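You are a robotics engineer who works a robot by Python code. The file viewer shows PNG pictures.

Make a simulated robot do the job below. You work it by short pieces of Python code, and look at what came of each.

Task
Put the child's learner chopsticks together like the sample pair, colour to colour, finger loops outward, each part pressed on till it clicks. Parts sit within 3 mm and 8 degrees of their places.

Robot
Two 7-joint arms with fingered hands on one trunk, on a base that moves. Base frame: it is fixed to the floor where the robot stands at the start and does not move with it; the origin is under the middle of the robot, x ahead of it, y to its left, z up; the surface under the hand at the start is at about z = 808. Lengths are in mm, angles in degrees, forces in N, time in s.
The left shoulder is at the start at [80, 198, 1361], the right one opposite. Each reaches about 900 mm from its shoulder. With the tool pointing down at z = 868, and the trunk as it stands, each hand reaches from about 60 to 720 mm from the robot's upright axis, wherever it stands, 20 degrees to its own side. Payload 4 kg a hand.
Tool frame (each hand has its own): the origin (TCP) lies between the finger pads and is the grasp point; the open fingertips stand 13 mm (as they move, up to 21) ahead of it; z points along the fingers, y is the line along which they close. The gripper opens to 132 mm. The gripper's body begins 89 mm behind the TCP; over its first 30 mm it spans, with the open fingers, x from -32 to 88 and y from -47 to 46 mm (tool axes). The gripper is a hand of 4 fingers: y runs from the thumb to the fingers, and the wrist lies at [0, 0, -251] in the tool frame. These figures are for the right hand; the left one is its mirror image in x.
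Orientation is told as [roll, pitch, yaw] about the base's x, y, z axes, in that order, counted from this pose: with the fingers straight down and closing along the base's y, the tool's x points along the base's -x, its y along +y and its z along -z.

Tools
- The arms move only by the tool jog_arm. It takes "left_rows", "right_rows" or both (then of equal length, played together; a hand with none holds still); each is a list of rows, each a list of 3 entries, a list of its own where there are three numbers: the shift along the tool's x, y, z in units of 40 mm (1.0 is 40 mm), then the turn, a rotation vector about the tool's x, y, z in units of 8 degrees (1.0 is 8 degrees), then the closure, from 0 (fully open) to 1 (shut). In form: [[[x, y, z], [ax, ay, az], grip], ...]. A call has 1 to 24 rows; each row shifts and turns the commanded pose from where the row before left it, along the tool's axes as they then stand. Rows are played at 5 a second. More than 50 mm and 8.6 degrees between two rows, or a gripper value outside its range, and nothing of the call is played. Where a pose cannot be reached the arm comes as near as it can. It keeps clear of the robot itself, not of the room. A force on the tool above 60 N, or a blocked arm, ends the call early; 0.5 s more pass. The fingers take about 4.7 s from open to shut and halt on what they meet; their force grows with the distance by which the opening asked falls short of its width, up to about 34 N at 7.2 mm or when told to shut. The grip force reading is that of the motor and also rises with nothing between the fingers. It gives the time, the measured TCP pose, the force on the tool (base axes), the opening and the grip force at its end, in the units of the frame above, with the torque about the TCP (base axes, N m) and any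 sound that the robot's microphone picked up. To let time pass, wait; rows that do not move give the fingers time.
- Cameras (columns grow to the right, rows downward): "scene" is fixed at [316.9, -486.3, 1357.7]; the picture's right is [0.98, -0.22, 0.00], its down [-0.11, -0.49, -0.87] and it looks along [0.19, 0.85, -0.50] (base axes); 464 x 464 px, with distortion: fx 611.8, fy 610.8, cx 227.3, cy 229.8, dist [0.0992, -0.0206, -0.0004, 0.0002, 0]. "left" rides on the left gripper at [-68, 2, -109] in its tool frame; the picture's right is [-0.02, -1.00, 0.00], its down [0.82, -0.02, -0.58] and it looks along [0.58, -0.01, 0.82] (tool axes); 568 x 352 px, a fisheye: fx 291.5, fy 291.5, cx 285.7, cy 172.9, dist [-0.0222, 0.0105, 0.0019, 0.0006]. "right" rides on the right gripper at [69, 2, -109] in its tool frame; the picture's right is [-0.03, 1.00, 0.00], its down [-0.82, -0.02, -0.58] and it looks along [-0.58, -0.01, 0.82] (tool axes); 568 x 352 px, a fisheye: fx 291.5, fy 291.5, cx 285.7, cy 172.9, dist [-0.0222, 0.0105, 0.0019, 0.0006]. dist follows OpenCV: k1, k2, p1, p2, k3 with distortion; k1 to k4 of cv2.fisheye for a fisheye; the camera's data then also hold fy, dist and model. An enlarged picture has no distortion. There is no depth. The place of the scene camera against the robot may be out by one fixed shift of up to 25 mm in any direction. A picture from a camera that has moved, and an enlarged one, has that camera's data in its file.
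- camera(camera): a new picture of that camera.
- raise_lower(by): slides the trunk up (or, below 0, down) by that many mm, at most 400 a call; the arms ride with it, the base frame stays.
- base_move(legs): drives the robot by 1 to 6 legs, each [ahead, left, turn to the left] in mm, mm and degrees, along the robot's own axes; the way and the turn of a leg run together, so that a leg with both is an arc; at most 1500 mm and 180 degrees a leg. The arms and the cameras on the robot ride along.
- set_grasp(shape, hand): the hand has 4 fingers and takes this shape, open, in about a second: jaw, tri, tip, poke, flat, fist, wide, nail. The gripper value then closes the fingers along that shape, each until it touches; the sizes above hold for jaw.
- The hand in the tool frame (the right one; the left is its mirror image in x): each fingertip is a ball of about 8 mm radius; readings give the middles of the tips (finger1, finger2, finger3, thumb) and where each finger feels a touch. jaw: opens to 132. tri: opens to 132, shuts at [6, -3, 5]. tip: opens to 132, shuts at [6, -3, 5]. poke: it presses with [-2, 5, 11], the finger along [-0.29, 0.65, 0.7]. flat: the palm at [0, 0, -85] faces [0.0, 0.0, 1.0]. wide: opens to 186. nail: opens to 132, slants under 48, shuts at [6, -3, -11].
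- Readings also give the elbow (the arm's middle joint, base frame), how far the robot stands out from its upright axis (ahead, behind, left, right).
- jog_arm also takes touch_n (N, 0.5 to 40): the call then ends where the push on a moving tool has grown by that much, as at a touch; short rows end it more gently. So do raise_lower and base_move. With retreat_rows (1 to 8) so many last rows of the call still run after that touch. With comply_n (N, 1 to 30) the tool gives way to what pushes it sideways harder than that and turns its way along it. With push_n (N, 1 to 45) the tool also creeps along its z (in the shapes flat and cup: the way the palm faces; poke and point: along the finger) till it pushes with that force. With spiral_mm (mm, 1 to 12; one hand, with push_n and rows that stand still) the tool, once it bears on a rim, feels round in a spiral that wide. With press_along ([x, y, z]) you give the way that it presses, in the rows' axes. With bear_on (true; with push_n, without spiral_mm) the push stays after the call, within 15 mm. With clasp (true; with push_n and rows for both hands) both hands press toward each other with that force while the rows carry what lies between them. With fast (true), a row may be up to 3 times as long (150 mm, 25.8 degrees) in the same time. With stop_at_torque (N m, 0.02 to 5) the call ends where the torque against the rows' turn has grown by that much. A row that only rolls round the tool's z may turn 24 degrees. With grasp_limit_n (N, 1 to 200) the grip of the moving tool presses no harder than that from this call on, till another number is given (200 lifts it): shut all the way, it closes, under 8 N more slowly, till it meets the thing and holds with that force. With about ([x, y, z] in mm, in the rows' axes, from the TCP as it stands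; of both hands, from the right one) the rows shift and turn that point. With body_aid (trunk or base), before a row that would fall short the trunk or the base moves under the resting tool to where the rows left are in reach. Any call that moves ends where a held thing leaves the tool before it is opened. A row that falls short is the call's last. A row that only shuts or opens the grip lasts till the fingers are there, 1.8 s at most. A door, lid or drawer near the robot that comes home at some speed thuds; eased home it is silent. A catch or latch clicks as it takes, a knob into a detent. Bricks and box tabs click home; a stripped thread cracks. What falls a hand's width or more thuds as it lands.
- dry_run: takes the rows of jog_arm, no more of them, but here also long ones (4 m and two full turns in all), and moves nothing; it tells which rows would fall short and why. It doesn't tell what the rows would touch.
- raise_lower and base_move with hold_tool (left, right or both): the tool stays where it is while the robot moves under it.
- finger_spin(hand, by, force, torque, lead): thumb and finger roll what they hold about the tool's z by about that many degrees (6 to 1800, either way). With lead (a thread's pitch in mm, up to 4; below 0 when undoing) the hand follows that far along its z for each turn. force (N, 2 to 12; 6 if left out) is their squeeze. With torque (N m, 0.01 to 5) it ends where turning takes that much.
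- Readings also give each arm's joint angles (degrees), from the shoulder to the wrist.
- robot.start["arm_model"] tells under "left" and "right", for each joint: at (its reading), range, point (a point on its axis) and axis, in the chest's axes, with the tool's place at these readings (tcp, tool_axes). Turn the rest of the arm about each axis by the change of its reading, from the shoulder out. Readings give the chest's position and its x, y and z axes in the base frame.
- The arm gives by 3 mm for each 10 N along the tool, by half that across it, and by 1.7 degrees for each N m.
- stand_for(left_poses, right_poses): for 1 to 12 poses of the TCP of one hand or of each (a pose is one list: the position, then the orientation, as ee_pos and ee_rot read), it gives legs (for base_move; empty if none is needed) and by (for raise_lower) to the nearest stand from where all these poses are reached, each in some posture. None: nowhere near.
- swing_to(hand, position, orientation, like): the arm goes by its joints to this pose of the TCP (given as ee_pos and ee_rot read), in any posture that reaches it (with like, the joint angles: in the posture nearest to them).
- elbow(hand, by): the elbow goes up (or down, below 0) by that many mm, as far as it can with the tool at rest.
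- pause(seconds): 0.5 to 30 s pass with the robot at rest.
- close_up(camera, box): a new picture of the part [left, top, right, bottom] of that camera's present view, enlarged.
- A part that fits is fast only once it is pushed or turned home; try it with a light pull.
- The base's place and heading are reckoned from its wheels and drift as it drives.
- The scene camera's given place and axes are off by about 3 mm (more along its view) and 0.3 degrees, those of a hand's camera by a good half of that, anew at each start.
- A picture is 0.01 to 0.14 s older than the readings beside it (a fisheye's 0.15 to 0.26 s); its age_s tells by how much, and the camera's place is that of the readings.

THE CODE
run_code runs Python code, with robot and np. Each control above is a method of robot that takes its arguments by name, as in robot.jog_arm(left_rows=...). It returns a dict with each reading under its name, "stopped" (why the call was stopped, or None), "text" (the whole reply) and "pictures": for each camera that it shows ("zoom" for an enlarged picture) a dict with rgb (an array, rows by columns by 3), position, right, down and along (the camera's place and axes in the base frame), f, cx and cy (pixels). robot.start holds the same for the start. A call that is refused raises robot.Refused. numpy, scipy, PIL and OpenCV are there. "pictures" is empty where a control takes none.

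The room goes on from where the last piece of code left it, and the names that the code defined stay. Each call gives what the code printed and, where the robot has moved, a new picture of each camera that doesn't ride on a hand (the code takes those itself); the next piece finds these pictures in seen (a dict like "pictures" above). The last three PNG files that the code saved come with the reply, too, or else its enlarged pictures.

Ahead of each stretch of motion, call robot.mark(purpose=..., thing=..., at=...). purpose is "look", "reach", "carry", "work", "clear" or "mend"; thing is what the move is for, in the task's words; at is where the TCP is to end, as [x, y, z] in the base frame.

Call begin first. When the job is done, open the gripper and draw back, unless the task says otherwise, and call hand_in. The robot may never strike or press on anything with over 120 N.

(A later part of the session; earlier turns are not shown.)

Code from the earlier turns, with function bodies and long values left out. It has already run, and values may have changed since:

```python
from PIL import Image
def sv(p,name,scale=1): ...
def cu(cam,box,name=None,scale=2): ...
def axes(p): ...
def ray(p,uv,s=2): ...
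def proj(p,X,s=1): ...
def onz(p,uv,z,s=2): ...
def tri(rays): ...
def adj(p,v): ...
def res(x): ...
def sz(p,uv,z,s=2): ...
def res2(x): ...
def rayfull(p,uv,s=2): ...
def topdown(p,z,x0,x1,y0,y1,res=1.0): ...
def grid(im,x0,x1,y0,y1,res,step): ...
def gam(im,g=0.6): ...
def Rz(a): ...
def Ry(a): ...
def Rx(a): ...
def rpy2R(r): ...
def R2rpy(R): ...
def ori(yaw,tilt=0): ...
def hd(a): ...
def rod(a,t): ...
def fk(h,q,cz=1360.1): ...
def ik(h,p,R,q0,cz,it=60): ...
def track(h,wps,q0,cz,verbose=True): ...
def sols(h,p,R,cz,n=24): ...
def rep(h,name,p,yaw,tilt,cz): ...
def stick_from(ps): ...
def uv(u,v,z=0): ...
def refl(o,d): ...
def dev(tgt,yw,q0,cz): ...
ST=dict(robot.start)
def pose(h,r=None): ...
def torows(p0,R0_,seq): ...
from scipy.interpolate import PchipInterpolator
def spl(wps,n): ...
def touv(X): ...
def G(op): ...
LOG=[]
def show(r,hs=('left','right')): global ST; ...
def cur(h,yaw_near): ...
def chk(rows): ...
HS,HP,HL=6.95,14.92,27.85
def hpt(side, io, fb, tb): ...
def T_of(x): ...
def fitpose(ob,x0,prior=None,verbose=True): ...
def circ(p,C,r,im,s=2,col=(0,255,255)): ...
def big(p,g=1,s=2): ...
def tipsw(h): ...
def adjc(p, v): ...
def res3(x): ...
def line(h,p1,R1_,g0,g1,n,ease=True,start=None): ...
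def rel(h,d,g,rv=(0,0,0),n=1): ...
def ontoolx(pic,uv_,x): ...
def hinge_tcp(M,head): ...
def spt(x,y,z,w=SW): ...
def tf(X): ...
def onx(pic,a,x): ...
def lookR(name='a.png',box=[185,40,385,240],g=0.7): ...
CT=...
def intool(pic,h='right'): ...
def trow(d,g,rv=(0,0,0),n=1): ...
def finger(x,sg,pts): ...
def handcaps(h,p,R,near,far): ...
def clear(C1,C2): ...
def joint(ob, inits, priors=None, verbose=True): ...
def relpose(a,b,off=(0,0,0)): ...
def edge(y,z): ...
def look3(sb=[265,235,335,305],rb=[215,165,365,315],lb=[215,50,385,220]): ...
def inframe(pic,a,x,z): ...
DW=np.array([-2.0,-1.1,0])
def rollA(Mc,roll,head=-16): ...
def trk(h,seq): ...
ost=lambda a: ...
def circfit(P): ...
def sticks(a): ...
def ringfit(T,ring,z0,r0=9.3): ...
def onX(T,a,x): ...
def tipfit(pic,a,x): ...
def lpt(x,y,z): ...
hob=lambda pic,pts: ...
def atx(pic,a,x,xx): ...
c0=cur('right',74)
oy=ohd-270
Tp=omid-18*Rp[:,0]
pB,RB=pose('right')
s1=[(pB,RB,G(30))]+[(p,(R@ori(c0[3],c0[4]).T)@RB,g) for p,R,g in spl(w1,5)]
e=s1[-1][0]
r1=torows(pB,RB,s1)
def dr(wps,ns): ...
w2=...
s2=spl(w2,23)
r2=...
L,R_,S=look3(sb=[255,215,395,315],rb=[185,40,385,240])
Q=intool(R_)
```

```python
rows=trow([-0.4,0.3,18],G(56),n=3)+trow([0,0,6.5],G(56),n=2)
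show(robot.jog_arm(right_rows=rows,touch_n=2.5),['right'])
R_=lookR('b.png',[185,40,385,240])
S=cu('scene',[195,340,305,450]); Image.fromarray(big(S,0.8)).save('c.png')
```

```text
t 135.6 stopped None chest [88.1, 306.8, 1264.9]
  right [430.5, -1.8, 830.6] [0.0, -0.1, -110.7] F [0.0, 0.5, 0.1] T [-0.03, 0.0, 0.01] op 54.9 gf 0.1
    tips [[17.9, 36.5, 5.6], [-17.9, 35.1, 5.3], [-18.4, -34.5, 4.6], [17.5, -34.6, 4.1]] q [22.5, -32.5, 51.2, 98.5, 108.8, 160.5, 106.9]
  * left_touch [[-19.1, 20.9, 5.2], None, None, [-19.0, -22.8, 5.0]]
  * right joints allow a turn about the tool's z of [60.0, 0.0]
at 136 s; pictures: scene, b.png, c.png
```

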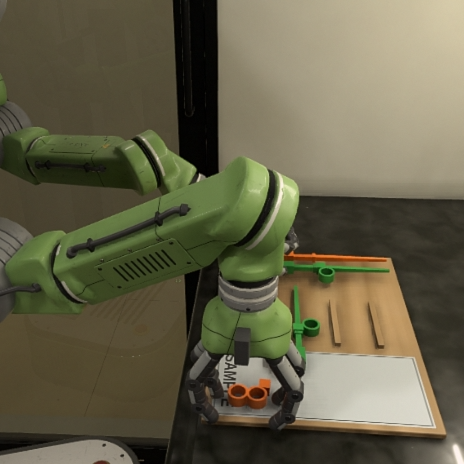

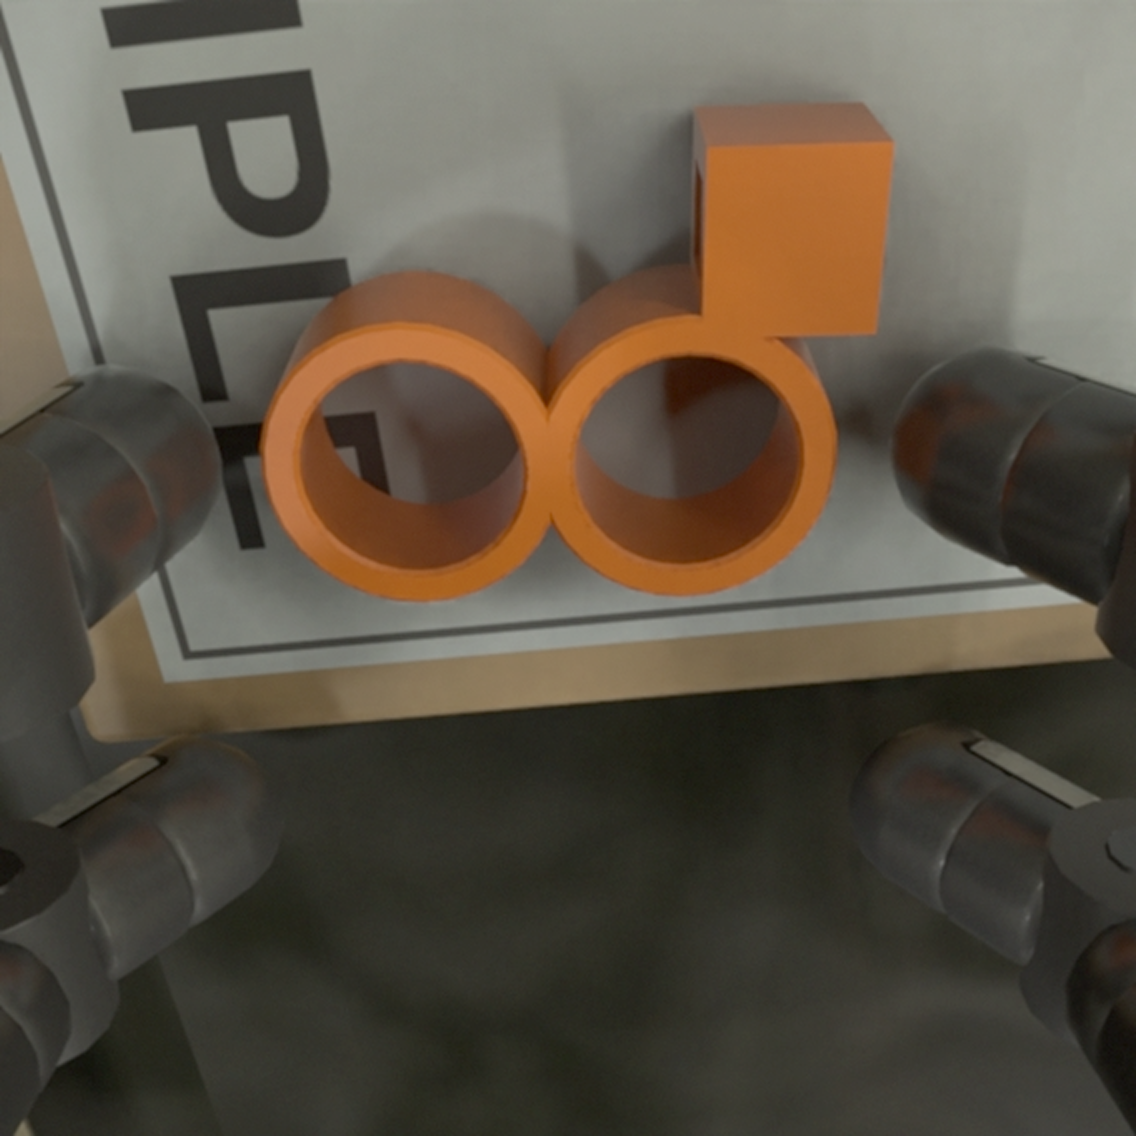

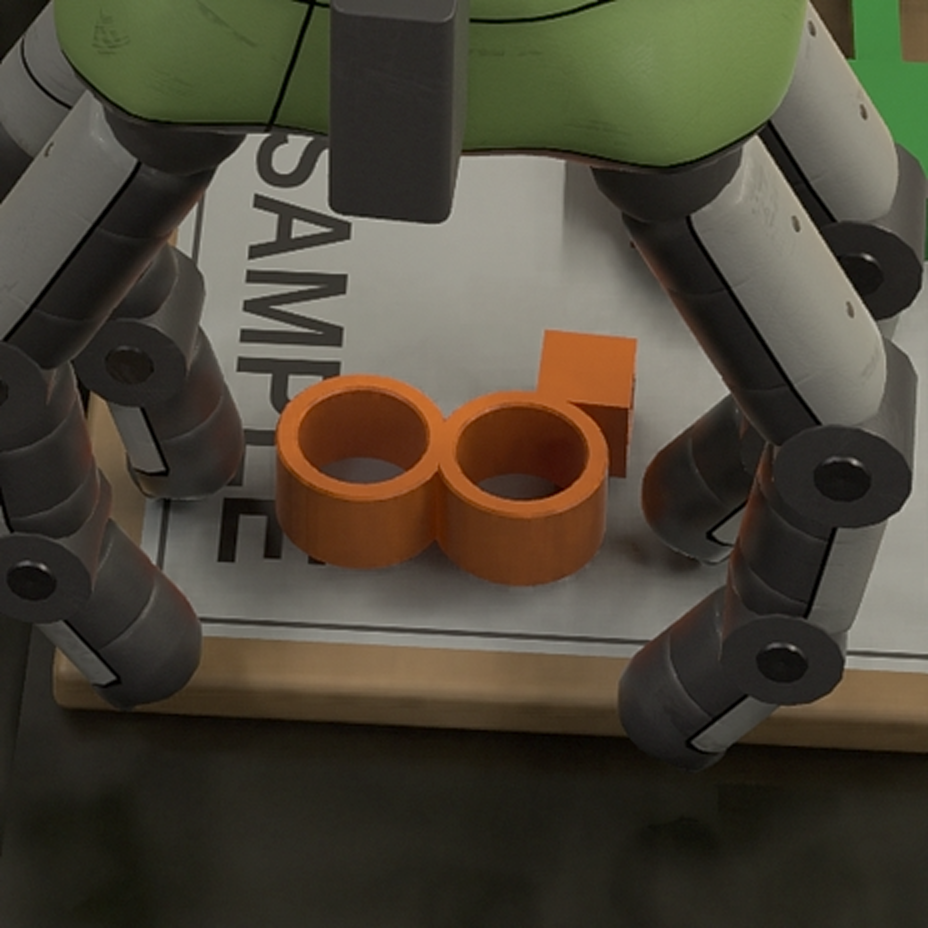

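```python
Q=intool(R_)
for z in (0,1,2,3):
    cs=[onz(Q,p_,z) for p_ in [(708,147),(893,142),(877,333),(703,336)]]
    ex=[onz(Q,p_,z) for p_ in [(262,462),(837,452)]]
    ta=[onz(Q,p_,z) for p_ in [(405,359),(420,571),(692,354),(686,564)]]
    print(z,'c',((ta[0]+ta[1])/2).round(2),((ta[2]+ta[3])/2).round(2),'len',np.linalg.norm(ex[0]-ex[1]).round(2),'sleeve',np.round(cs,1).tolist())
print('pads',onz(Q,(221,465),5),onz(Q,(892,452),5))
for k in LOG[-22:]: print(k['t'],k['right_ee_pos'],k['right_opening'],k['right_finger_force'],k['stopped'],k['right_fingertips'])
```

```text
0 c [ 18.94 -10.77   0.  ] [18.88 10.79  0.  ] len 44.71 sleeve [[42.1, 11.6, 0.0], [42.1, 24.3, 0.0], [28.8, 24.5, 0.0], [29.0, 11.6, 0.0]]
1 c [ 18.5 -10.9   1. ] [18.44 10.86  1.  ] len 45.13 sleeve [[41.9, 11.7, 1.0], [41.9, 24.5, 1.0], [28.5, 24.7, 1.0], [28.6, 11.7, 1.0]]
2 c [ 18.06 -11.02   2.  ] [18.   10.94  2.  ] len 45.55 sleeve [[41.7, 11.8, 2.0], [41.7, 24.7, 2.0], [28.1, 24.9, 2.0], [28.3, 11.8, 2.0]]
3 c [ 17.63 -11.15   3.  ] [17.56 11.01  3.  ] len 45.97 sleeve [[41.5, 11.9, 3.0], [41.5, 24.9, 3.0], [27.8, 25.1, 3.0], [27.9, 11.9, 3.0]]
pads [ 17.58 -27.02   5.  ] [17.26 27.64  5.  ]
60.9 [628.2, 39.1, 812.6] 2.6 10.3 None [[17.9, 8.7, -11.4], [-18.0, 9.0, -11.4], [-18.5, -8.9, -11.2], [17.7, -9.0, -11.0]]
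62.2 [629.7, 38.9, 844.6] 2.9 10.3 None [[17.9, 8.7, -11.4], [-18.0, 9.0, -11.4], [-18.5, -8.9, -11.2], [17.7, -9.0, -11.0]]
66.1 [682.6, 210.7, 896.3] 2.3 10.0 None [[17.9, 8.7, -11.4], [-18.0, 9.0, -11.4], [-18.5, -8.9, -11.2], [17.7, -9.0, -11.0]]
68.9 [650.7, 222.0, 899.1] 2.2 10.2 stopped in row 10 (right hand): the force on the tool changed by as much as was asked; the commanded pose now lies on the row's line, as far along as the tool got [[17.9, 8.7, -11.4], [-18.0, 9.0, -11.4], [-18.5, -8.9, -11.2], [17.7, -9.0, -11.0]]
71.4 [631.7, 224.6, 901.3] 1.7 18.5 None [[17.9, 8.7, -11.4], [-18.0, 9.0, -11.4], [-18.1, -8.3, -10.9], [19.6, -8.7, -11.7]]
72.7 [638.5, 223.6, 899.4] 1.6 18.0 None [[17.9, 8.7, -11.4], [-18.0, 9.0, -11.4], [-18.1, -8.3, -10.9], [17.9, -9.1, -10.9]]
74.2 [637.0, 223.3, 899.0] 21.1 0.2 None [[17.6, 17.9, -10.8], [-17.3, 19.4, -11.1], [-18.3, -19.3, -11.1], [18.2, -19.7, -10.8]]
75.2 [647.0, 219.9, 927.7] 38.6 0.1 None [[17.5, 27.4, -11.4], [-18.0, 27.5, -10.8], [-17.5, -27.5, -11.3], [17.9, -27.7, -9.8]]
76.1 [646.9, 219.9, 927.4] 120.9 0.0 None [[18.5, 73.3, 5.3], [-18.1, 73.1, 4.9], [-18.3, -73.5, 4.7], [17.8, -72.1, 5.3]]
80.7 [570.9, -16.7, 855.8] 32.6 0.1 None [[18.2, 25.2, 5.2], [-17.7, 25.1, 4.9], [-18.5, -25.0, 5.0], [17.8, -25.2, 6.1]]
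83.1 [570.8, -15.8, 829.7] 32.7 0.1 stopped in row 8 (right hand): the force on the tool changed by as much as was asked; the commanded pose now lies on the row's line, as far along as the tool got [[18.2, 25.2, 5.2], [-17.7, 25.1, 4.9], [-18.5, -25.0, 5.0], [17.8, -25.2, 6.1]]
85.4 [570.7, -15.8, 829.7] 5.1 34.1 None [[18.9, 6.0, 5.3], [-18.5, 16.4, 4.3], [-18.4, -17.3, 4.1], [18.8, -3.5, 3.9]]
86.6 [570.6, -15.8, 861.9] 11.9 13.7 None [[18.5, 6.8, 3.6], [-18.2, 18.0, 5.1], [-18.6, -18.8, 4.6], [17.7, -6.8, 4.1]]
94.6 [725.7, 171.2, 836.0] 16.6 20.2 None [[18.1, 7.0, 4.5], [-18.2, 18.0, 5.1], [-18.6, -18.8, 4.6], [19.4, -9.3, 1.8]]
103.1 [634.1, 196.6, 836.2] 14.2 28.4 None [[18.9, 4.6, 1.6], [-17.8, 15.6, 4.5], [-17.6, -16.1, 4.6], [17.8, -4.9, 1.4]]
108.9 [608.0, 205.0, 838.7] 16.1 2.5 None [[18.9, 4.6, 1.6], [-17.8, 15.6, 4.5], [-18.4, -17.3, 4.5], [18.1, -5.6, 1.4]]
114.3 [600.6, 206.6, 839.3] 12.6 17.3 None [[17.6, 5.4, 3.3], [-17.9, 12.8, 4.5], [-18.1, -20.1, 4.9], [17.6, -5.7, 2.2]]
114.3 [600.6, 206.6, 839.3] 12.6 17.3 None [[17.6, 5.4, 3.3], [-17.9, 12.8, 4.5], [-18.1, -20.1, 4.9], [17.6, -5.7, 2.2]]
117.4 [608.6, 204.9, 838.2] 12.7 3.6 None [[17.6, 6.9, 4.1], [-17.7, 18.8, 4.9], [-17.6, -15.1, 3.8], [18.1, -7.5, 3.4]]
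129.0 [602.1, 169.8, 872.5] 32.5 0.0 None [[18.3, 23.8, 4.3], [-18.4, 24.0, 5.0], [-18.9, -24.9, 5.3], [18.8, -23.3, 4.9]]
134.1 [428.9, 0.2, 855.0] 54.9 0.1 None [[17.9, 36.5, 5.6], [-17.9, 35.1, 5.3], [-18.4, -34.5, 4.6], [17.5, -34.6, 4.1]]
135.6 [430.5, -1.8, 830.6] 54.9 0.1 None [[17.9, 36.5, 5.6], [-17.9, 35.1, 5.3], [-18.4, -34.5, 4.6], [17.5, -34.6, 4.1]]
at 136 s; pictures: none, as the robot has not moved
```

```python
show(robot.jog_arm(right_rows=trow([0,0,2.2],G(56),n=2),touch_n=2.5),['right'])
show(robot.jog_arm(right_rows=trow([0,0,0],G(38),n=2),grasp_limit_n=20),['right'])
R_=lookR('b.png',[185,40,385,240])
S=cu('scene',[195,340,305,450]); Image.fromarray(big(S,0.8)).save('c.png')
```

```text
t 136.7 stopped stopped in row 2 (right hand): the force on the tool changed by as much as was asked; the commanded pose now lies on the row's line, as far along as the tool got chest [89.2, 306.6, 1265.0]
  right [430.0, -2.1, 830.7] [0.0, -0.2, -110.7] F [0.2, -0.3, -0.2] T [-0.02, 0.01, -0.01] op 55.1 gf 0.2
    tips [[17.9, 36.5, 5.6], [-17.9, 35.1, 5.3], [-17.8, -36.3, 4.6], [17.5, -34.6, 4.1]] q [22.5, -32.7, 51.3, 98.3, 109.6, 159.6, 107.7]
  * left_touch [[-17.5, 21.8, 5.1], None, None, [-19.0, -23.6, 4.7]]
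  * right joints allow a turn about the tool's z of [60.0, -70.0]
  * stopped in row 2 (right hand) the force on the tool changed by as much as was asked; the commanded pose now lies on the row's line, as far along as the tool got
t 138.2 stopped None chest [89.2, 306.7, 1265.0]
  right [430.1, -1.9, 830.8] [0.0, -0.2, -110.7] F [0.3, -0.2, -0.2] T [0.02, 0.0, 0.0] op 37.7 gf 2.3
    tips [[18.1, 28.0, 5.4], [-18.7, 18.2, 2.5], [-18.3, -18.6, 3.2], [17.7, -28.6, 4.6]] q [22.5, -32.7, 51.3, 98.3, 109.6, 159.6, 107.7]
  * left_mean force [0.05, -0.02, -0.42]
  * left_touch [[-18.2, 20.8, 4.9], None, None, [-19.3, -23.3, 5.3]]
  * right_mean force [-0.06, -0.04, -0.01]
  * right_touch [[18.1, 21.5, 4.9], None, None, [18.0, -23.9, 5.4]]
  * right joints allow a turn about the tool's z of [60.0, -70.0]
at 138 s; pictures: scene, b.png, c.png
```

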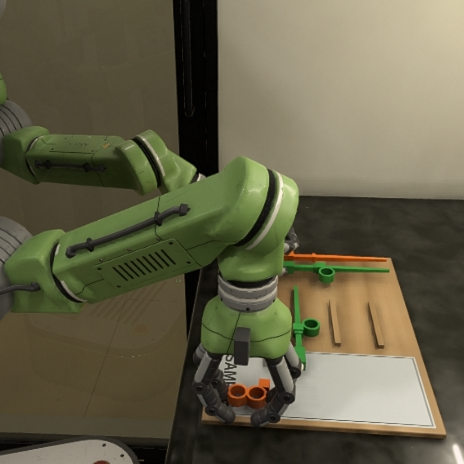

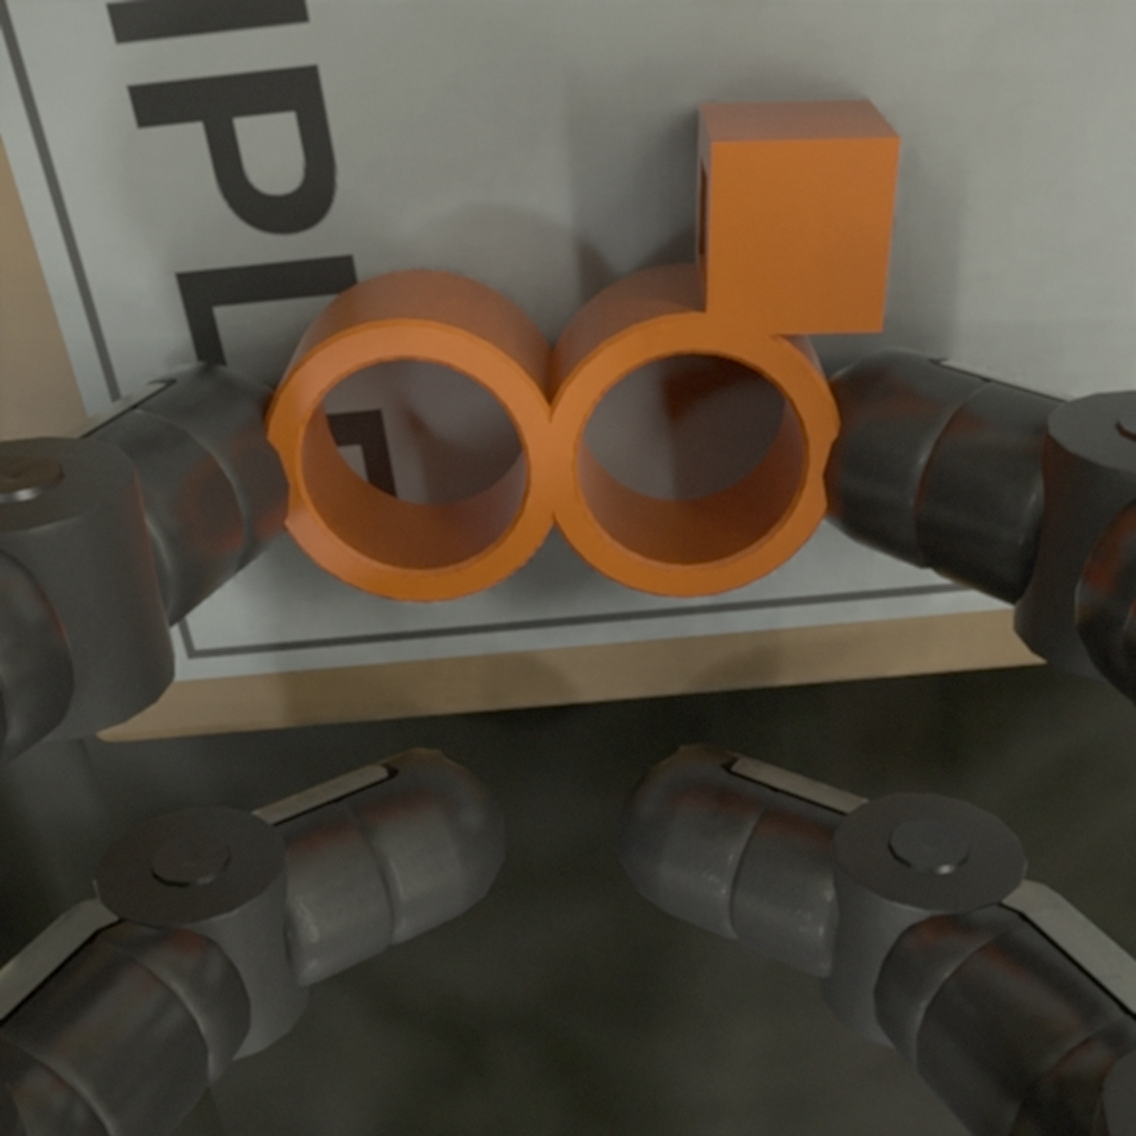

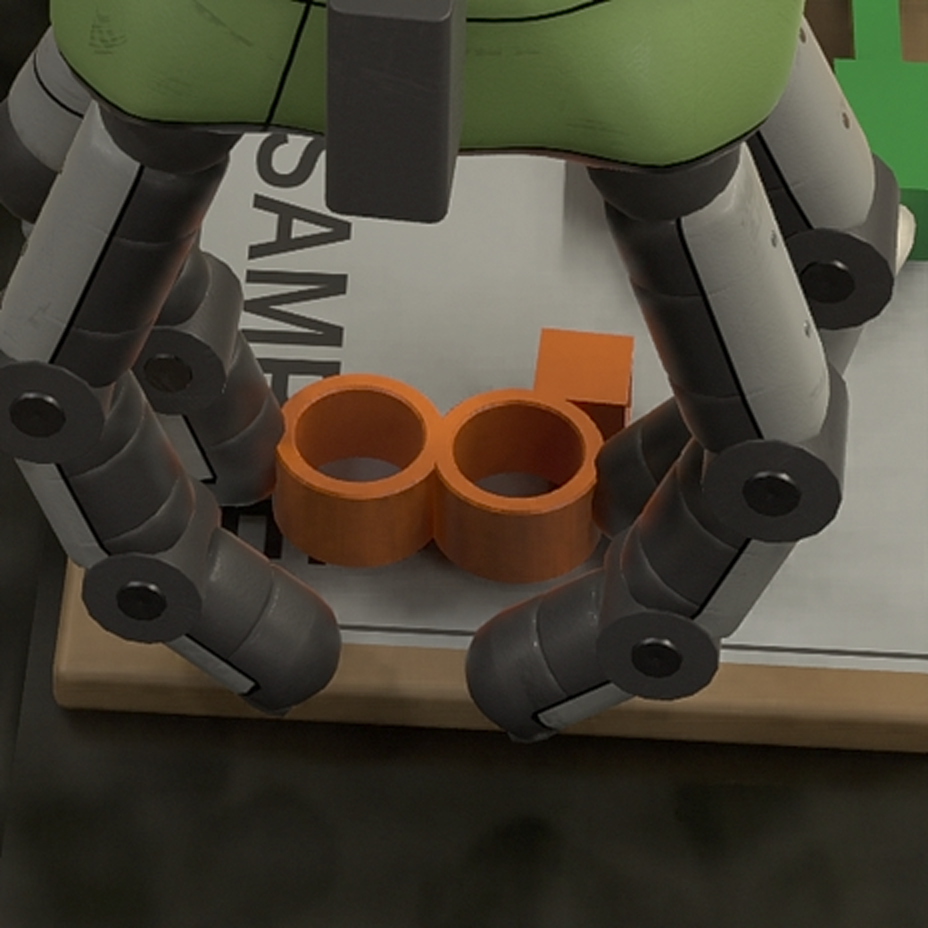

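```python
L=cu('left',[215,50,385,220]); Image.fromarray(big(L,0.7)).save('a.png')
S=cu('scene',[265,205,405,345]); Image.fromarray(big(S,0.7)).save('c.png')
print(HP, CT)
```

```text
14.92 {'right': (array([  65.7,    2.8, -106.5]), array([[-0.03, -0.82, -0.58],
       [ 1.  , -0.02, -0.01],
       [-0.  , -0.58,  0.82]]))}
at 138 s; pictures: a.png, c.png
```

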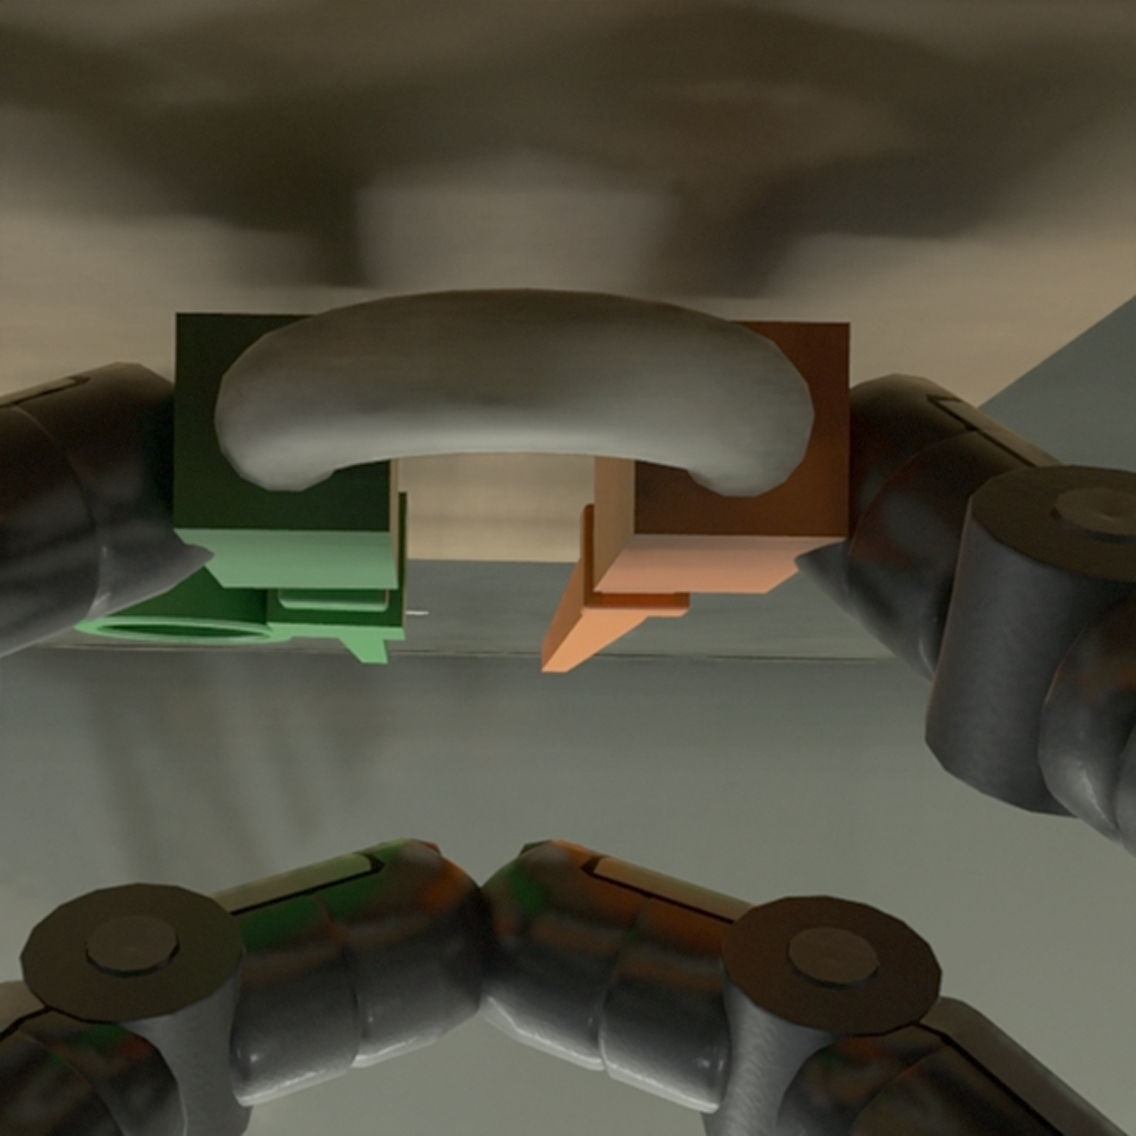

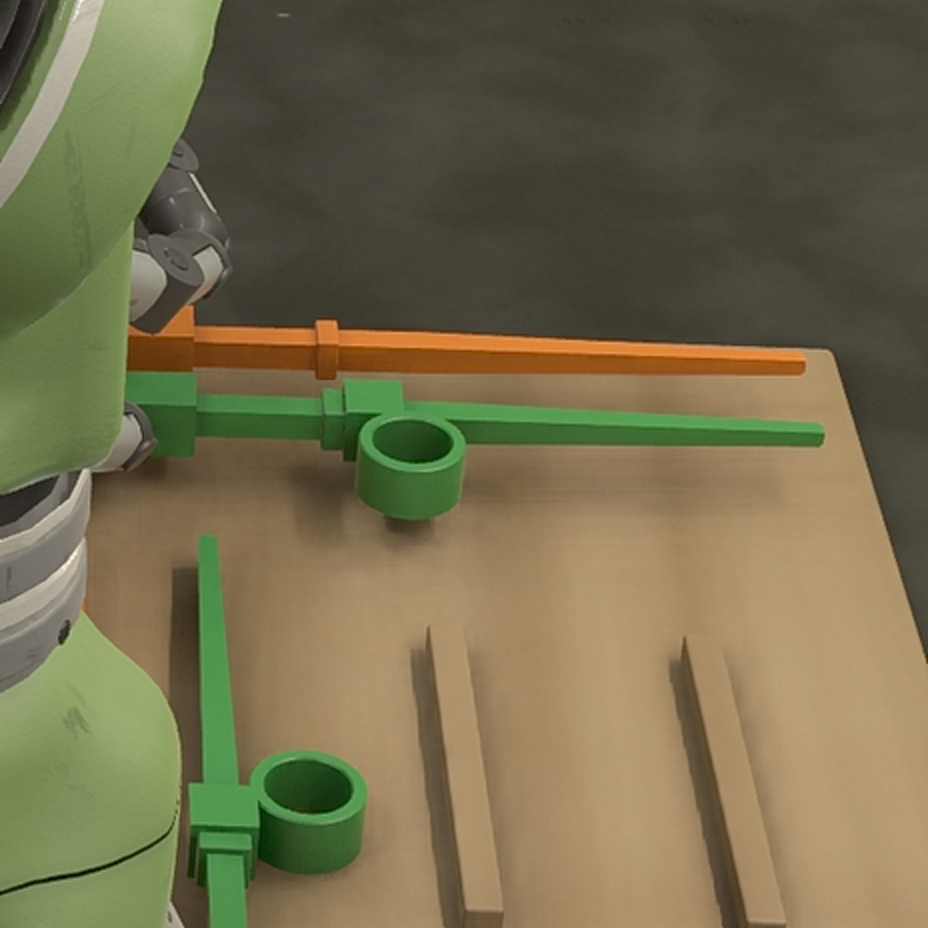

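```python
ob=[(L,hpt(-1,1,1,-1),(176,313)),(L,hpt(-1,1,1,1),(174,528)),(L,hpt(-1,-1,1,1),(389,531)),(L,hpt(-1,-1,0,1),(397,588)),(L,hpt(-1,1,0,1),(224,586)),
    (L,hpt(1,1,1,-1),(850,323)),(L,hpt(1,1,1,1),(848,537)),(L,hpt(1,-1,1,1),(635,534)),(L,hpt(1,-1,0,1),(594,590)),(L,hpt(1,1,0,1),(766,592))]
xh=fitpose(ob,[576,265.5,831.5,0,0,-16.4])
Xo,tipO=tipfit(L,(554.5,671),xh); Xg,tipG=tipfit(L,(374,662.5),xh)
print(Xo,tipO,touv(tipO)); print(Xg,tipG,touv(tipG))
print('scene',sz(S,(804,364),tipO[2])+DW, sz(S,(823,436),tipG[2])+DW)
th,Rh=T_of(xh); mo=th+Rh@[0,HP,0]; AO=(tipO-mo)/np.linalg.norm(tipO-mo); print(mo,AO,np.degrees(np.arctan2(AO[1],AO[0])),np.degrees(np.arcsin(AO[2])))
```

```text
fit [574.82 267.88 831.66  -0.56  -0.99 -16.73] res mm [0.03 0.02 0.02 0.01 0.01 0.01 0.02 0.01 0.03 0.03]
[141.6  14.9   1.4] [714.71 241.37 833.36] [252.87 328.81 833.36]
[141.6  -14.22   0.34] [706.33 213.47 832.59] [252.51 299.68 832.59]
scene [714.32 238.17 833.36] [705.91 210.1  832.59]
[579.12 282.16 831.52] [ 0.96 -0.29  0.01] -16.744192854816582 0.7475559347081149
at 138 s; pictures: none, as the robot has not moved
```

```python
tip=np.array([714.6,240.0,833.3]); LM=np.array([34.9,24.9,9.2])
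Rt=ori(73.3); Pt=tip+13*AO-Rt@LM; print(Pt,touv(Pt))
c0=cur('right',-110); pB,RB=pose('right')
lift=pB+[3,1,20]
w=[[*lift,c0[3],0,1],[*uv(95,75,864),c0[3]+40,0,1],[*uv(250,290,874),50,0,1],[*(Pt+[0,0,20]),70,0,1],[*Pt,73.3,0,1]]
s3=spl(w,24); r3=torows(lift,RB,s3); chk(r3)
print(robot.dry_run(right_rows=torows(pB,RB,[(lift,RB,1)]+s3[1:]))['text'])
for p,R,g in s3[14:]: print(touv(p).round(0),R2rpy(R).round(0))
```

```text
[760.93 262.53 842.67] [291.47 361.89 842.67]
n 24 max step 38.5 mm 7.9 deg
every row is in reach
right fingertips at the last pose, as now bent (base frame): [[730.0, 253.0, 836.0], [749.0, 285.0, 838.0], [786.0, 273.0, 838.0], [783.0, 237.0, 836.0]]
[184. 193. 872.] [0. 0. 5.]
[194. 207. 873.] [ 0.  0. 12.]
[204. 222. 873.] [ 0.  0. 20.]
[215. 238. 874.] [ 0.  0. 28.]
[227. 255. 874.] [ 0.  0. 36.]
[239. 273. 874.] [ 0.  0. 43.]
[252. 293. 874.] [ 0.  0. 51.]
[271. 326. 872.] [ 0.  0. 59.]
[289. 357. 867.] [ 0.  0. 67.]
[291. 362. 843.] [ 0.  0. 73.]
at 138 s; pictures: scene
```

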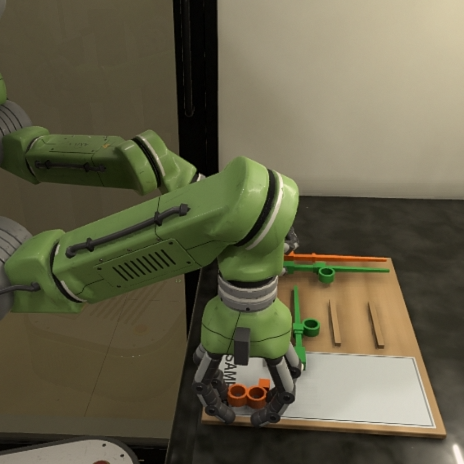

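```python
robot.mark(purpose='carry',thing='orange finger loops',at=[float(v) for v in Pt])
rows=trow([0,0,0],1.0)+rel('right',[0,0,5],1.0)+rel('right',[1,0,7],1.0)+rel('right',[3,2,8],1.0)
show(robot.jog_arm(right_rows=rows),['right'])
R_=lookR('b.png',[185,40,385,240])
S=cu('scene',[195,330,305,440]); Image.fromarray(big(S,0.8)).save('c.png')
```

```text
t 139.7 stopped None chest [88.6, 306.5, 1269.3]
  right [434.9, 1.5, 850.9] [-0.1, -0.2, -110.7] F [0.6, 0.0, 0.4] T [-0.05, 0.01, 0.0] op 32.9 gf 20.1
    tips [[18.1, 28.0, 5.4], [-17.6, 5.9, -1.2], [-18.3, -6.3, -0.7], [17.9, -26.3, 5.1]] q [21.7, -36.7, 60.7, 93.2, 108.5, 160.8, 107.4]
  * left_touch [[-18.0, 21.0, 5.2], None, None, [-19.2, -23.3, 5.1]]
  * right_touch [[18.0, 22.9, 5.4], None, None, [18.1, -22.5, 5.2]]
  * right joints allow a turn about the tool's z of [60.0, -30.0]
at 140 s; pictures: scene, b.png, c.png
```

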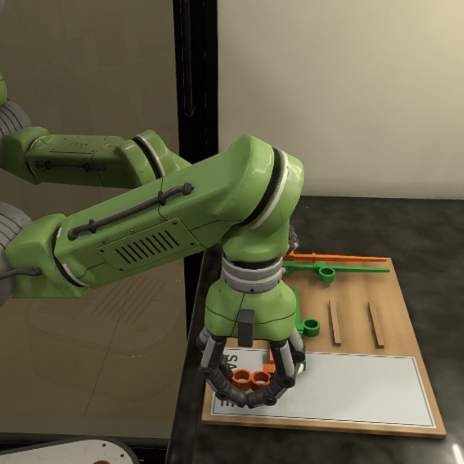

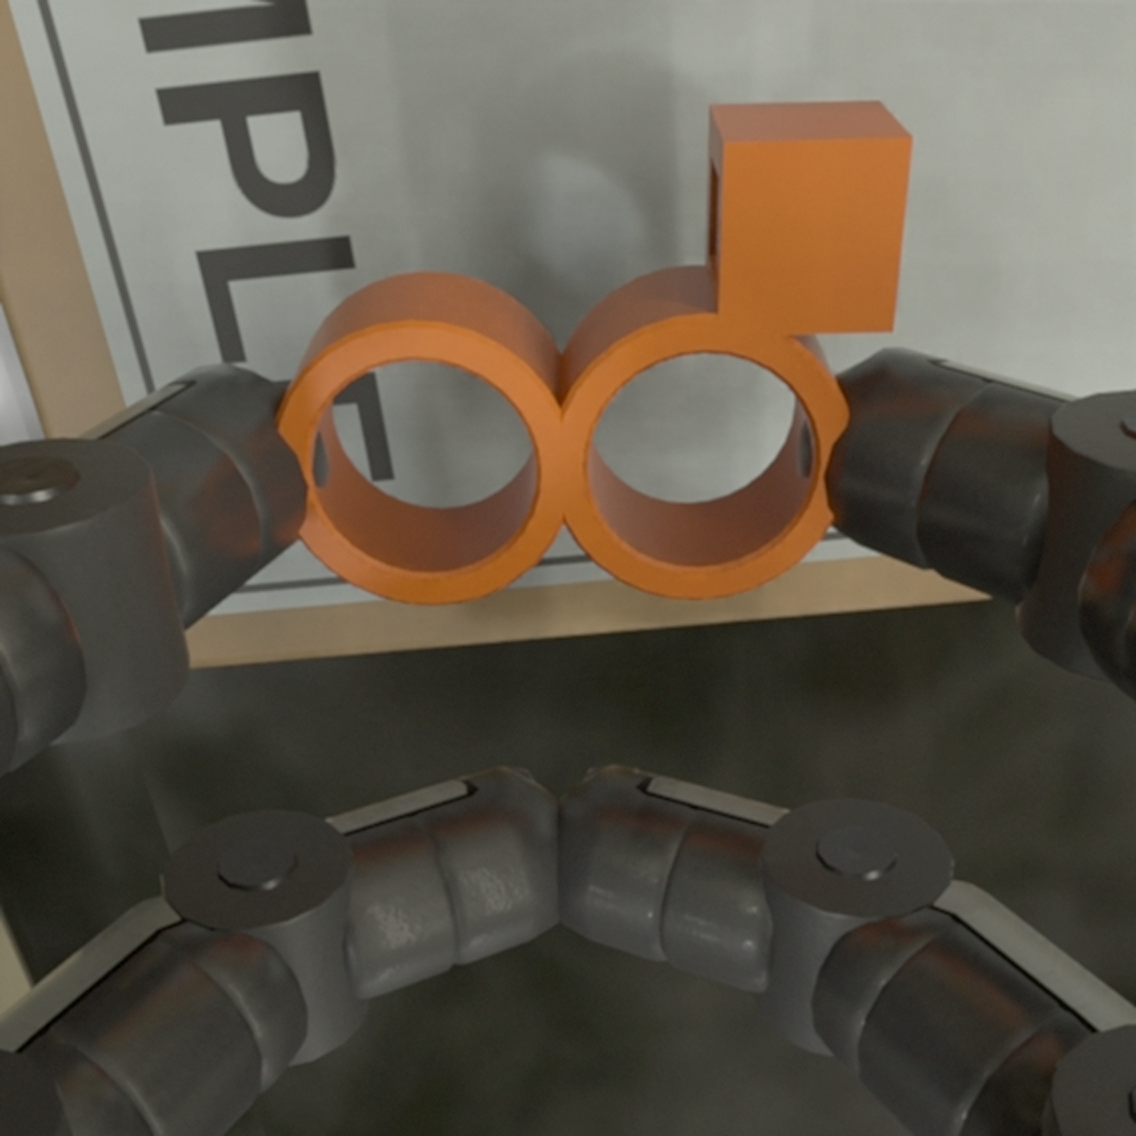

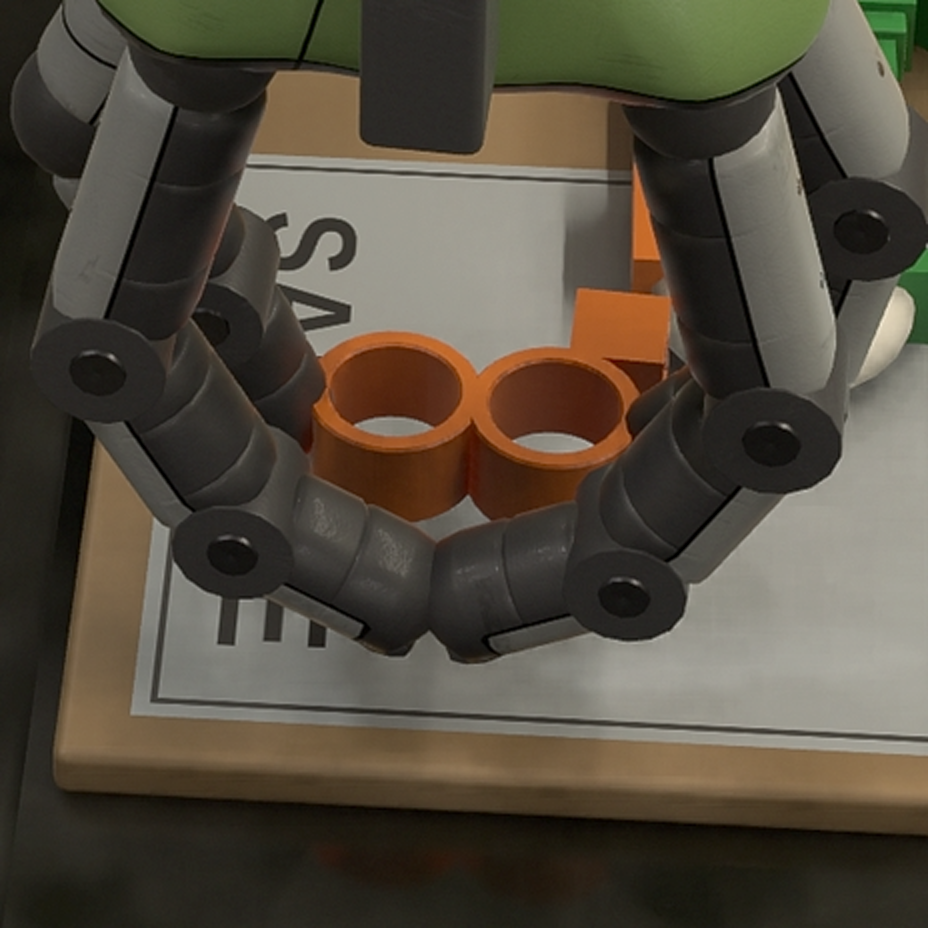

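```python
LM=np.array([35.0,25.9,9.2]); Pt=tip+12*AO-Rt@LM
pB,RB=pose('right'); c0=cur('right',-110)
kn=[0,3,9,16,20,22,24]
P=np.array([pB,uv(72,48,859),uv(150,155,869),uv(250,300,873),uv(288,356,866),Pt+[0,0,12],Pt])
Y=np.interp(np.arange(1,25),[0,22,24],[c0[3],73.3,73.3])
PP=PchipInterpolator(kn,P)(np.arange(1,25))
s3=[(p,ori(y),1.0) for p,y in zip(PP,Y)]; r3=torows(pB,RB,s3); chk(r3)
t=robot.dry_run(right_rows=r3)['text']; print(t)
if t.startswith('every'):
    show(robot.jog_arm(right_rows=r3))
    L,R_,S=look3(sb=[345,225,435,315],rb=[235,20,435,220],lb=[265,110,365,210])
```

```text
n 24 max step 27.0 mm 8.4 deg
every row is in reach
right fingertips at the last pose, as now bent (base frame): [[730.0, 252.0, 837.0], [762.0, 279.0, 844.0], [773.0, 276.0, 843.0], [781.0, 236.0, 837.0]]
t 145.7 stopped None chest [89.8, 308.2, 1262.7]
  left [562.2, 269.5, 851.0] [-0.1, 56.1, 163.5] F [0.5, 0.2, -0.5] T [-0.01, 0.0, -0.01] op 32.4 gf 15.6
    tips [[-18.2, 26.6, 4.4], [18.0, 5.6, -0.6], [18.2, -6.1, -0.3], [-18.8, -27.4, 5.1]] q [-42.5, -37.8, 45.2, 93.8, -12.0, -60.2, -40.0]
  right [761.4, 260.0, 841.7] [-0.2, 0.1, 73.1] F [0.5, -0.2, 0.1] T [-0.01, -0.01, 0.0] op 32.9 gf 20.4
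    tips [[18.1, 28.0, 5.4], [-17.6, 5.9, -1.2], [-18.3, -6.3, -0.7], [17.9, -26.3, 5.1]] q [-14.5, 54.9, 15.1, 17.5, 146.4, 105.7, -2.2]
  * left_touch [[-19.0, 21.8, 5.2], None, None, [-19.0, -21.7, 5.1]]
  * right_touch [[17.9, 22.9, 5.7], None, None, [17.9, -22.4, 5.6]]
  * right joints allow a turn about the tool's z of [170.0, -170.0]
at 146 s; pictures: scene, a.png, b.png, c.png
```

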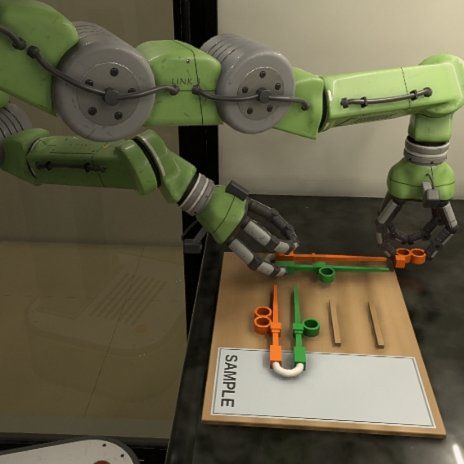

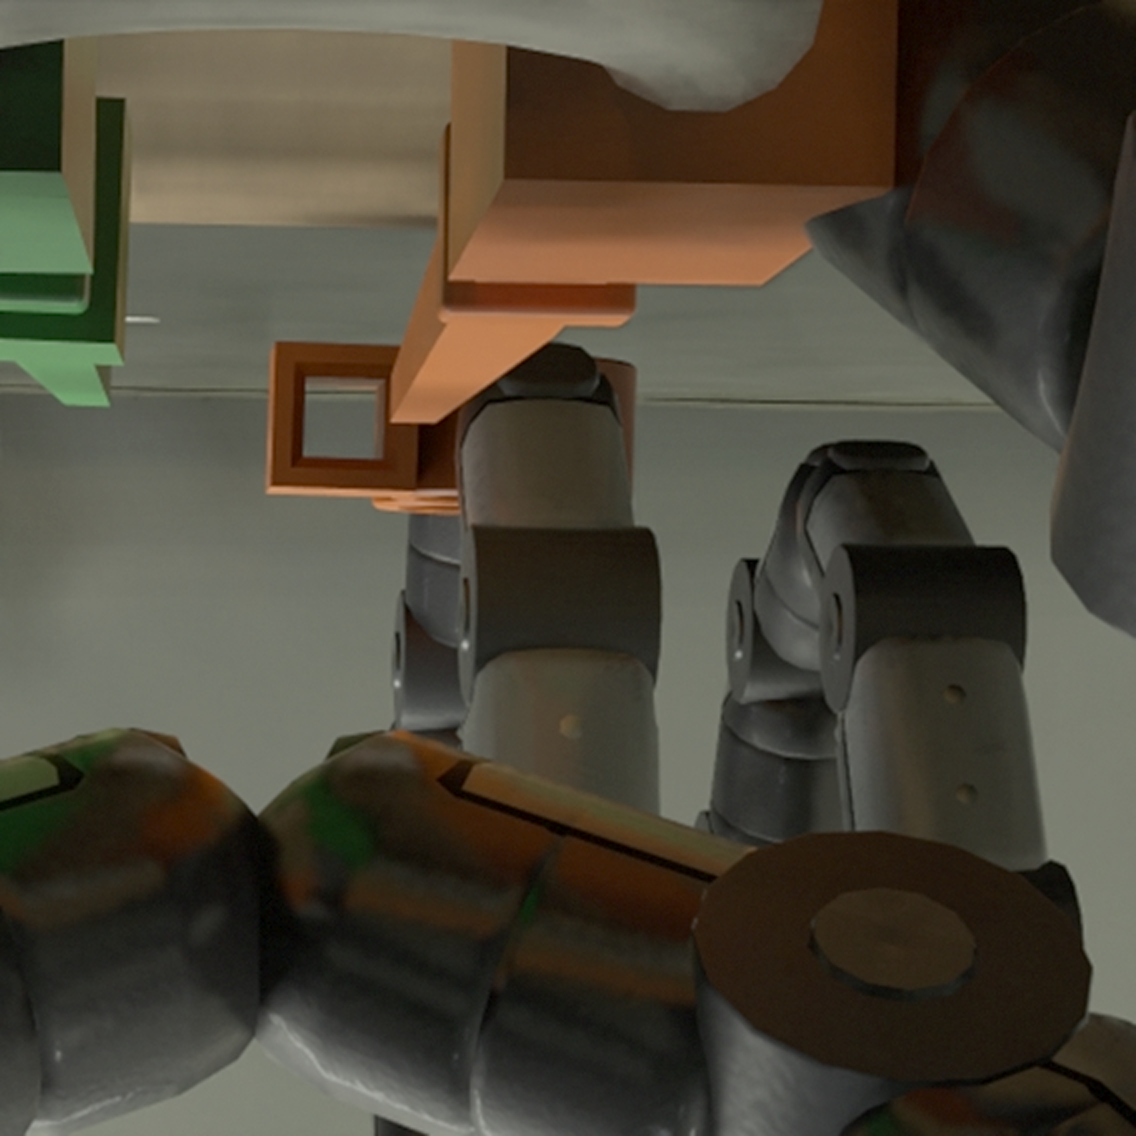

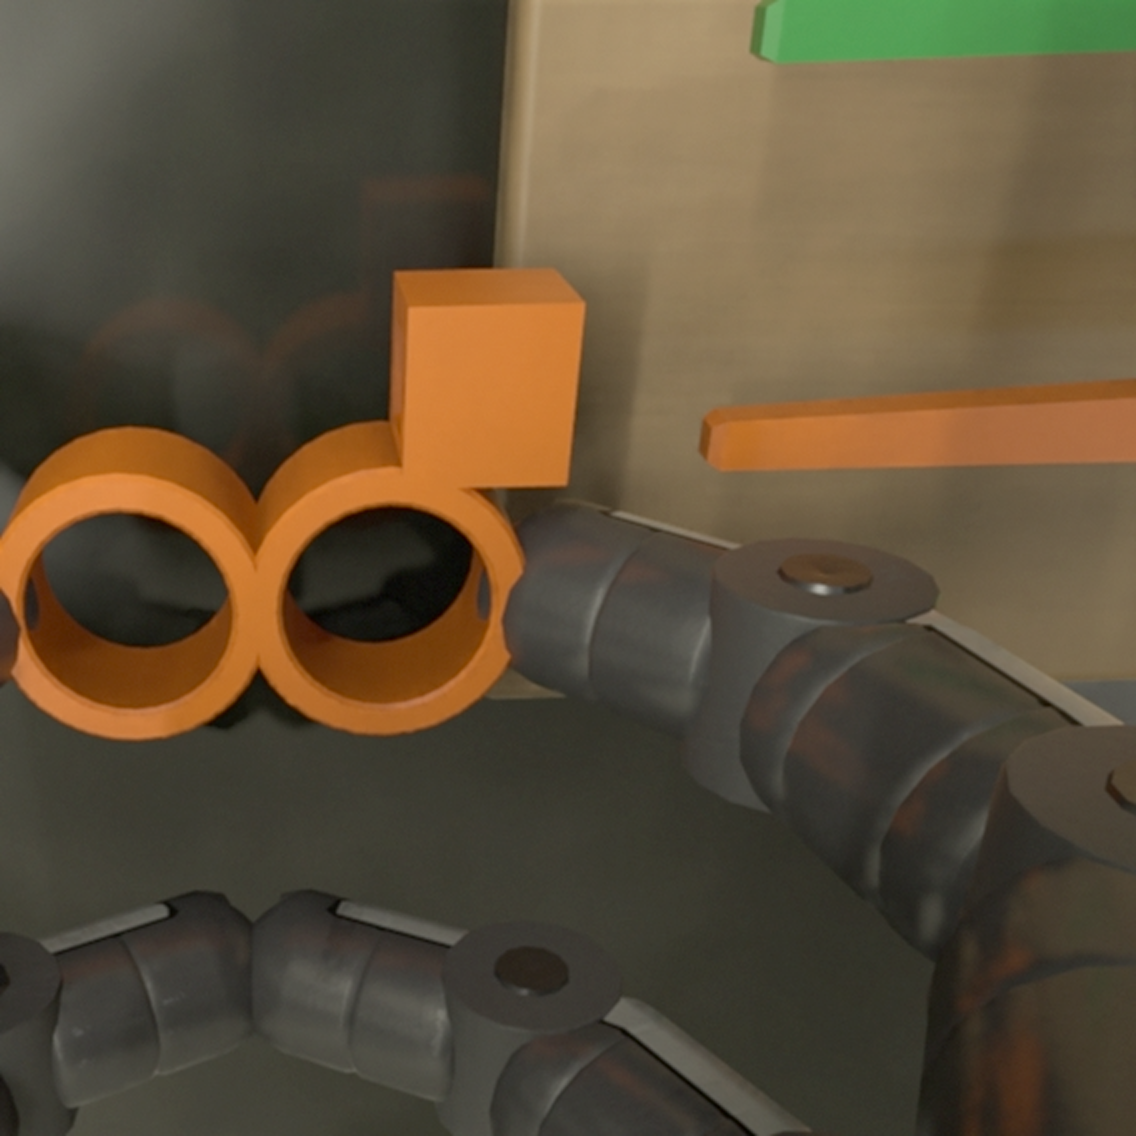

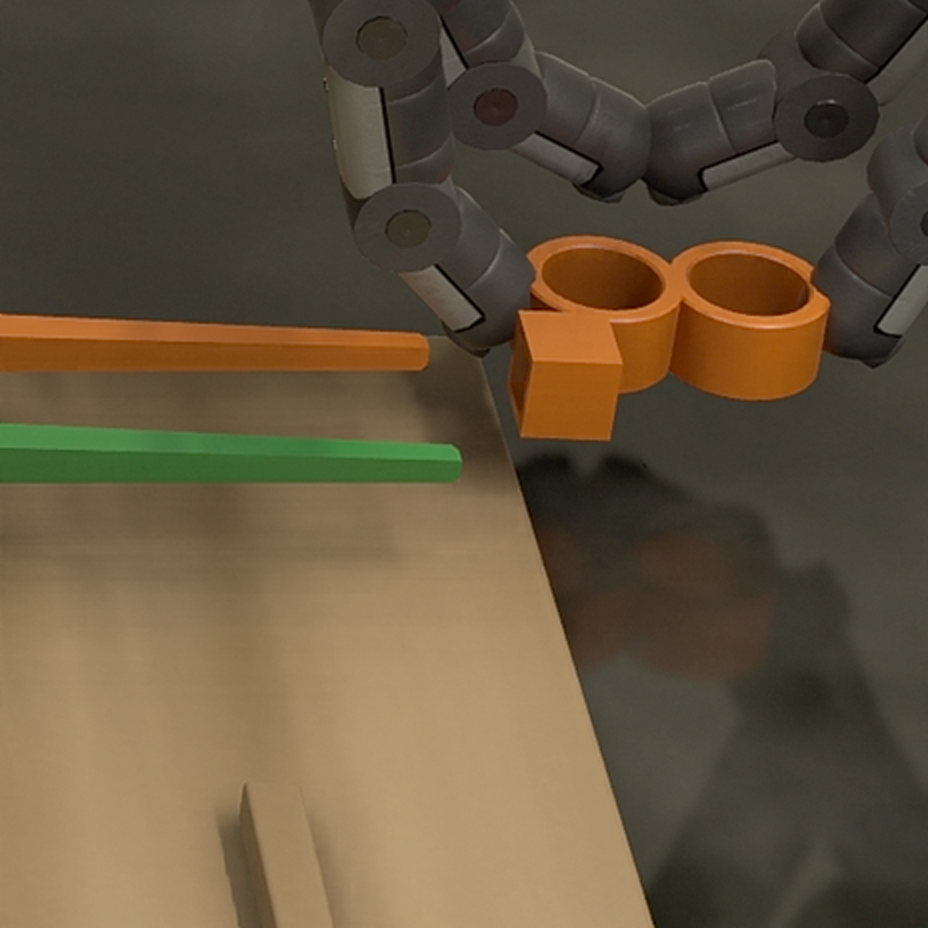

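```python
ob=[(L,hpt(-1,-1,1,1),(62,172)),(L,hpt(-1,-1,0,1),(93,273)),(L,hpt(1,1,1,1),(893,186)),(L,hpt(1,-1,1,1),(504,180)),(L,hpt(1,-1,0,1),(449,280)),(L,hpt(1,1,0,1),(761,285))]
xh=fitpose(ob,xh,prior=[1,1,1,.5,.5,.5])
Xo,tipO=tipfit(L,(412,422),xh); print('tip top',Xo,tipO)
cs=np.array([atx(L,a,xh,155) for a in [(273,342),(268,486),(415,488)]]); print(cs, (cs[0]+cs[2])/2)
Q=intool(R_)
print('sleeve',np.round([onz(Q,p_,2.5) for p_ in [(408,306),(585,302),(568,485),(404,488)]],1))
for z in (6,7,8): print(z,np.round([onz(Q,p_,z) for p_ in [(721,420),(719,469),(1130,396),(1130,461)]],1).tolist())
```

```text
fit [576.   268.01 831.48  -0.29  -0.87 -15.77] res mm [0.02 0.07 0.02 0.08 0.02 0.03]
tip top [141.6   15.01   1.29] [716.35 243.98 832.86]
[[155.     2.73  -7.09]
 [155.     2.48   6.34]
 [155.    16.2    6.31]] [155.     9.47  -0.39]
sleeve [[42.  12.9  2.5]
 [41.9 26.2  2.5]
 [28.  26.3  2.5]
 [28.1 13.1  2.5]]
6 [[31.8, 39.0, 6.0], [27.8, 39.5, 6.0], [32.9, 71.6, 6.0], [27.6, 73.4, 6.0]]
7 [[31.5, 39.3, 7.0], [27.5, 39.8, 7.0], [32.6, 72.2, 7.0], [27.2, 74.0, 7.0]]
8 [[31.2, 39.6, 8.0], [27.1, 40.1, 8.0], [32.3, 72.8, 8.0], [26.9, 74.6, 8.0]]
at 146 s; pictures: none, as the robot has not moved
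```

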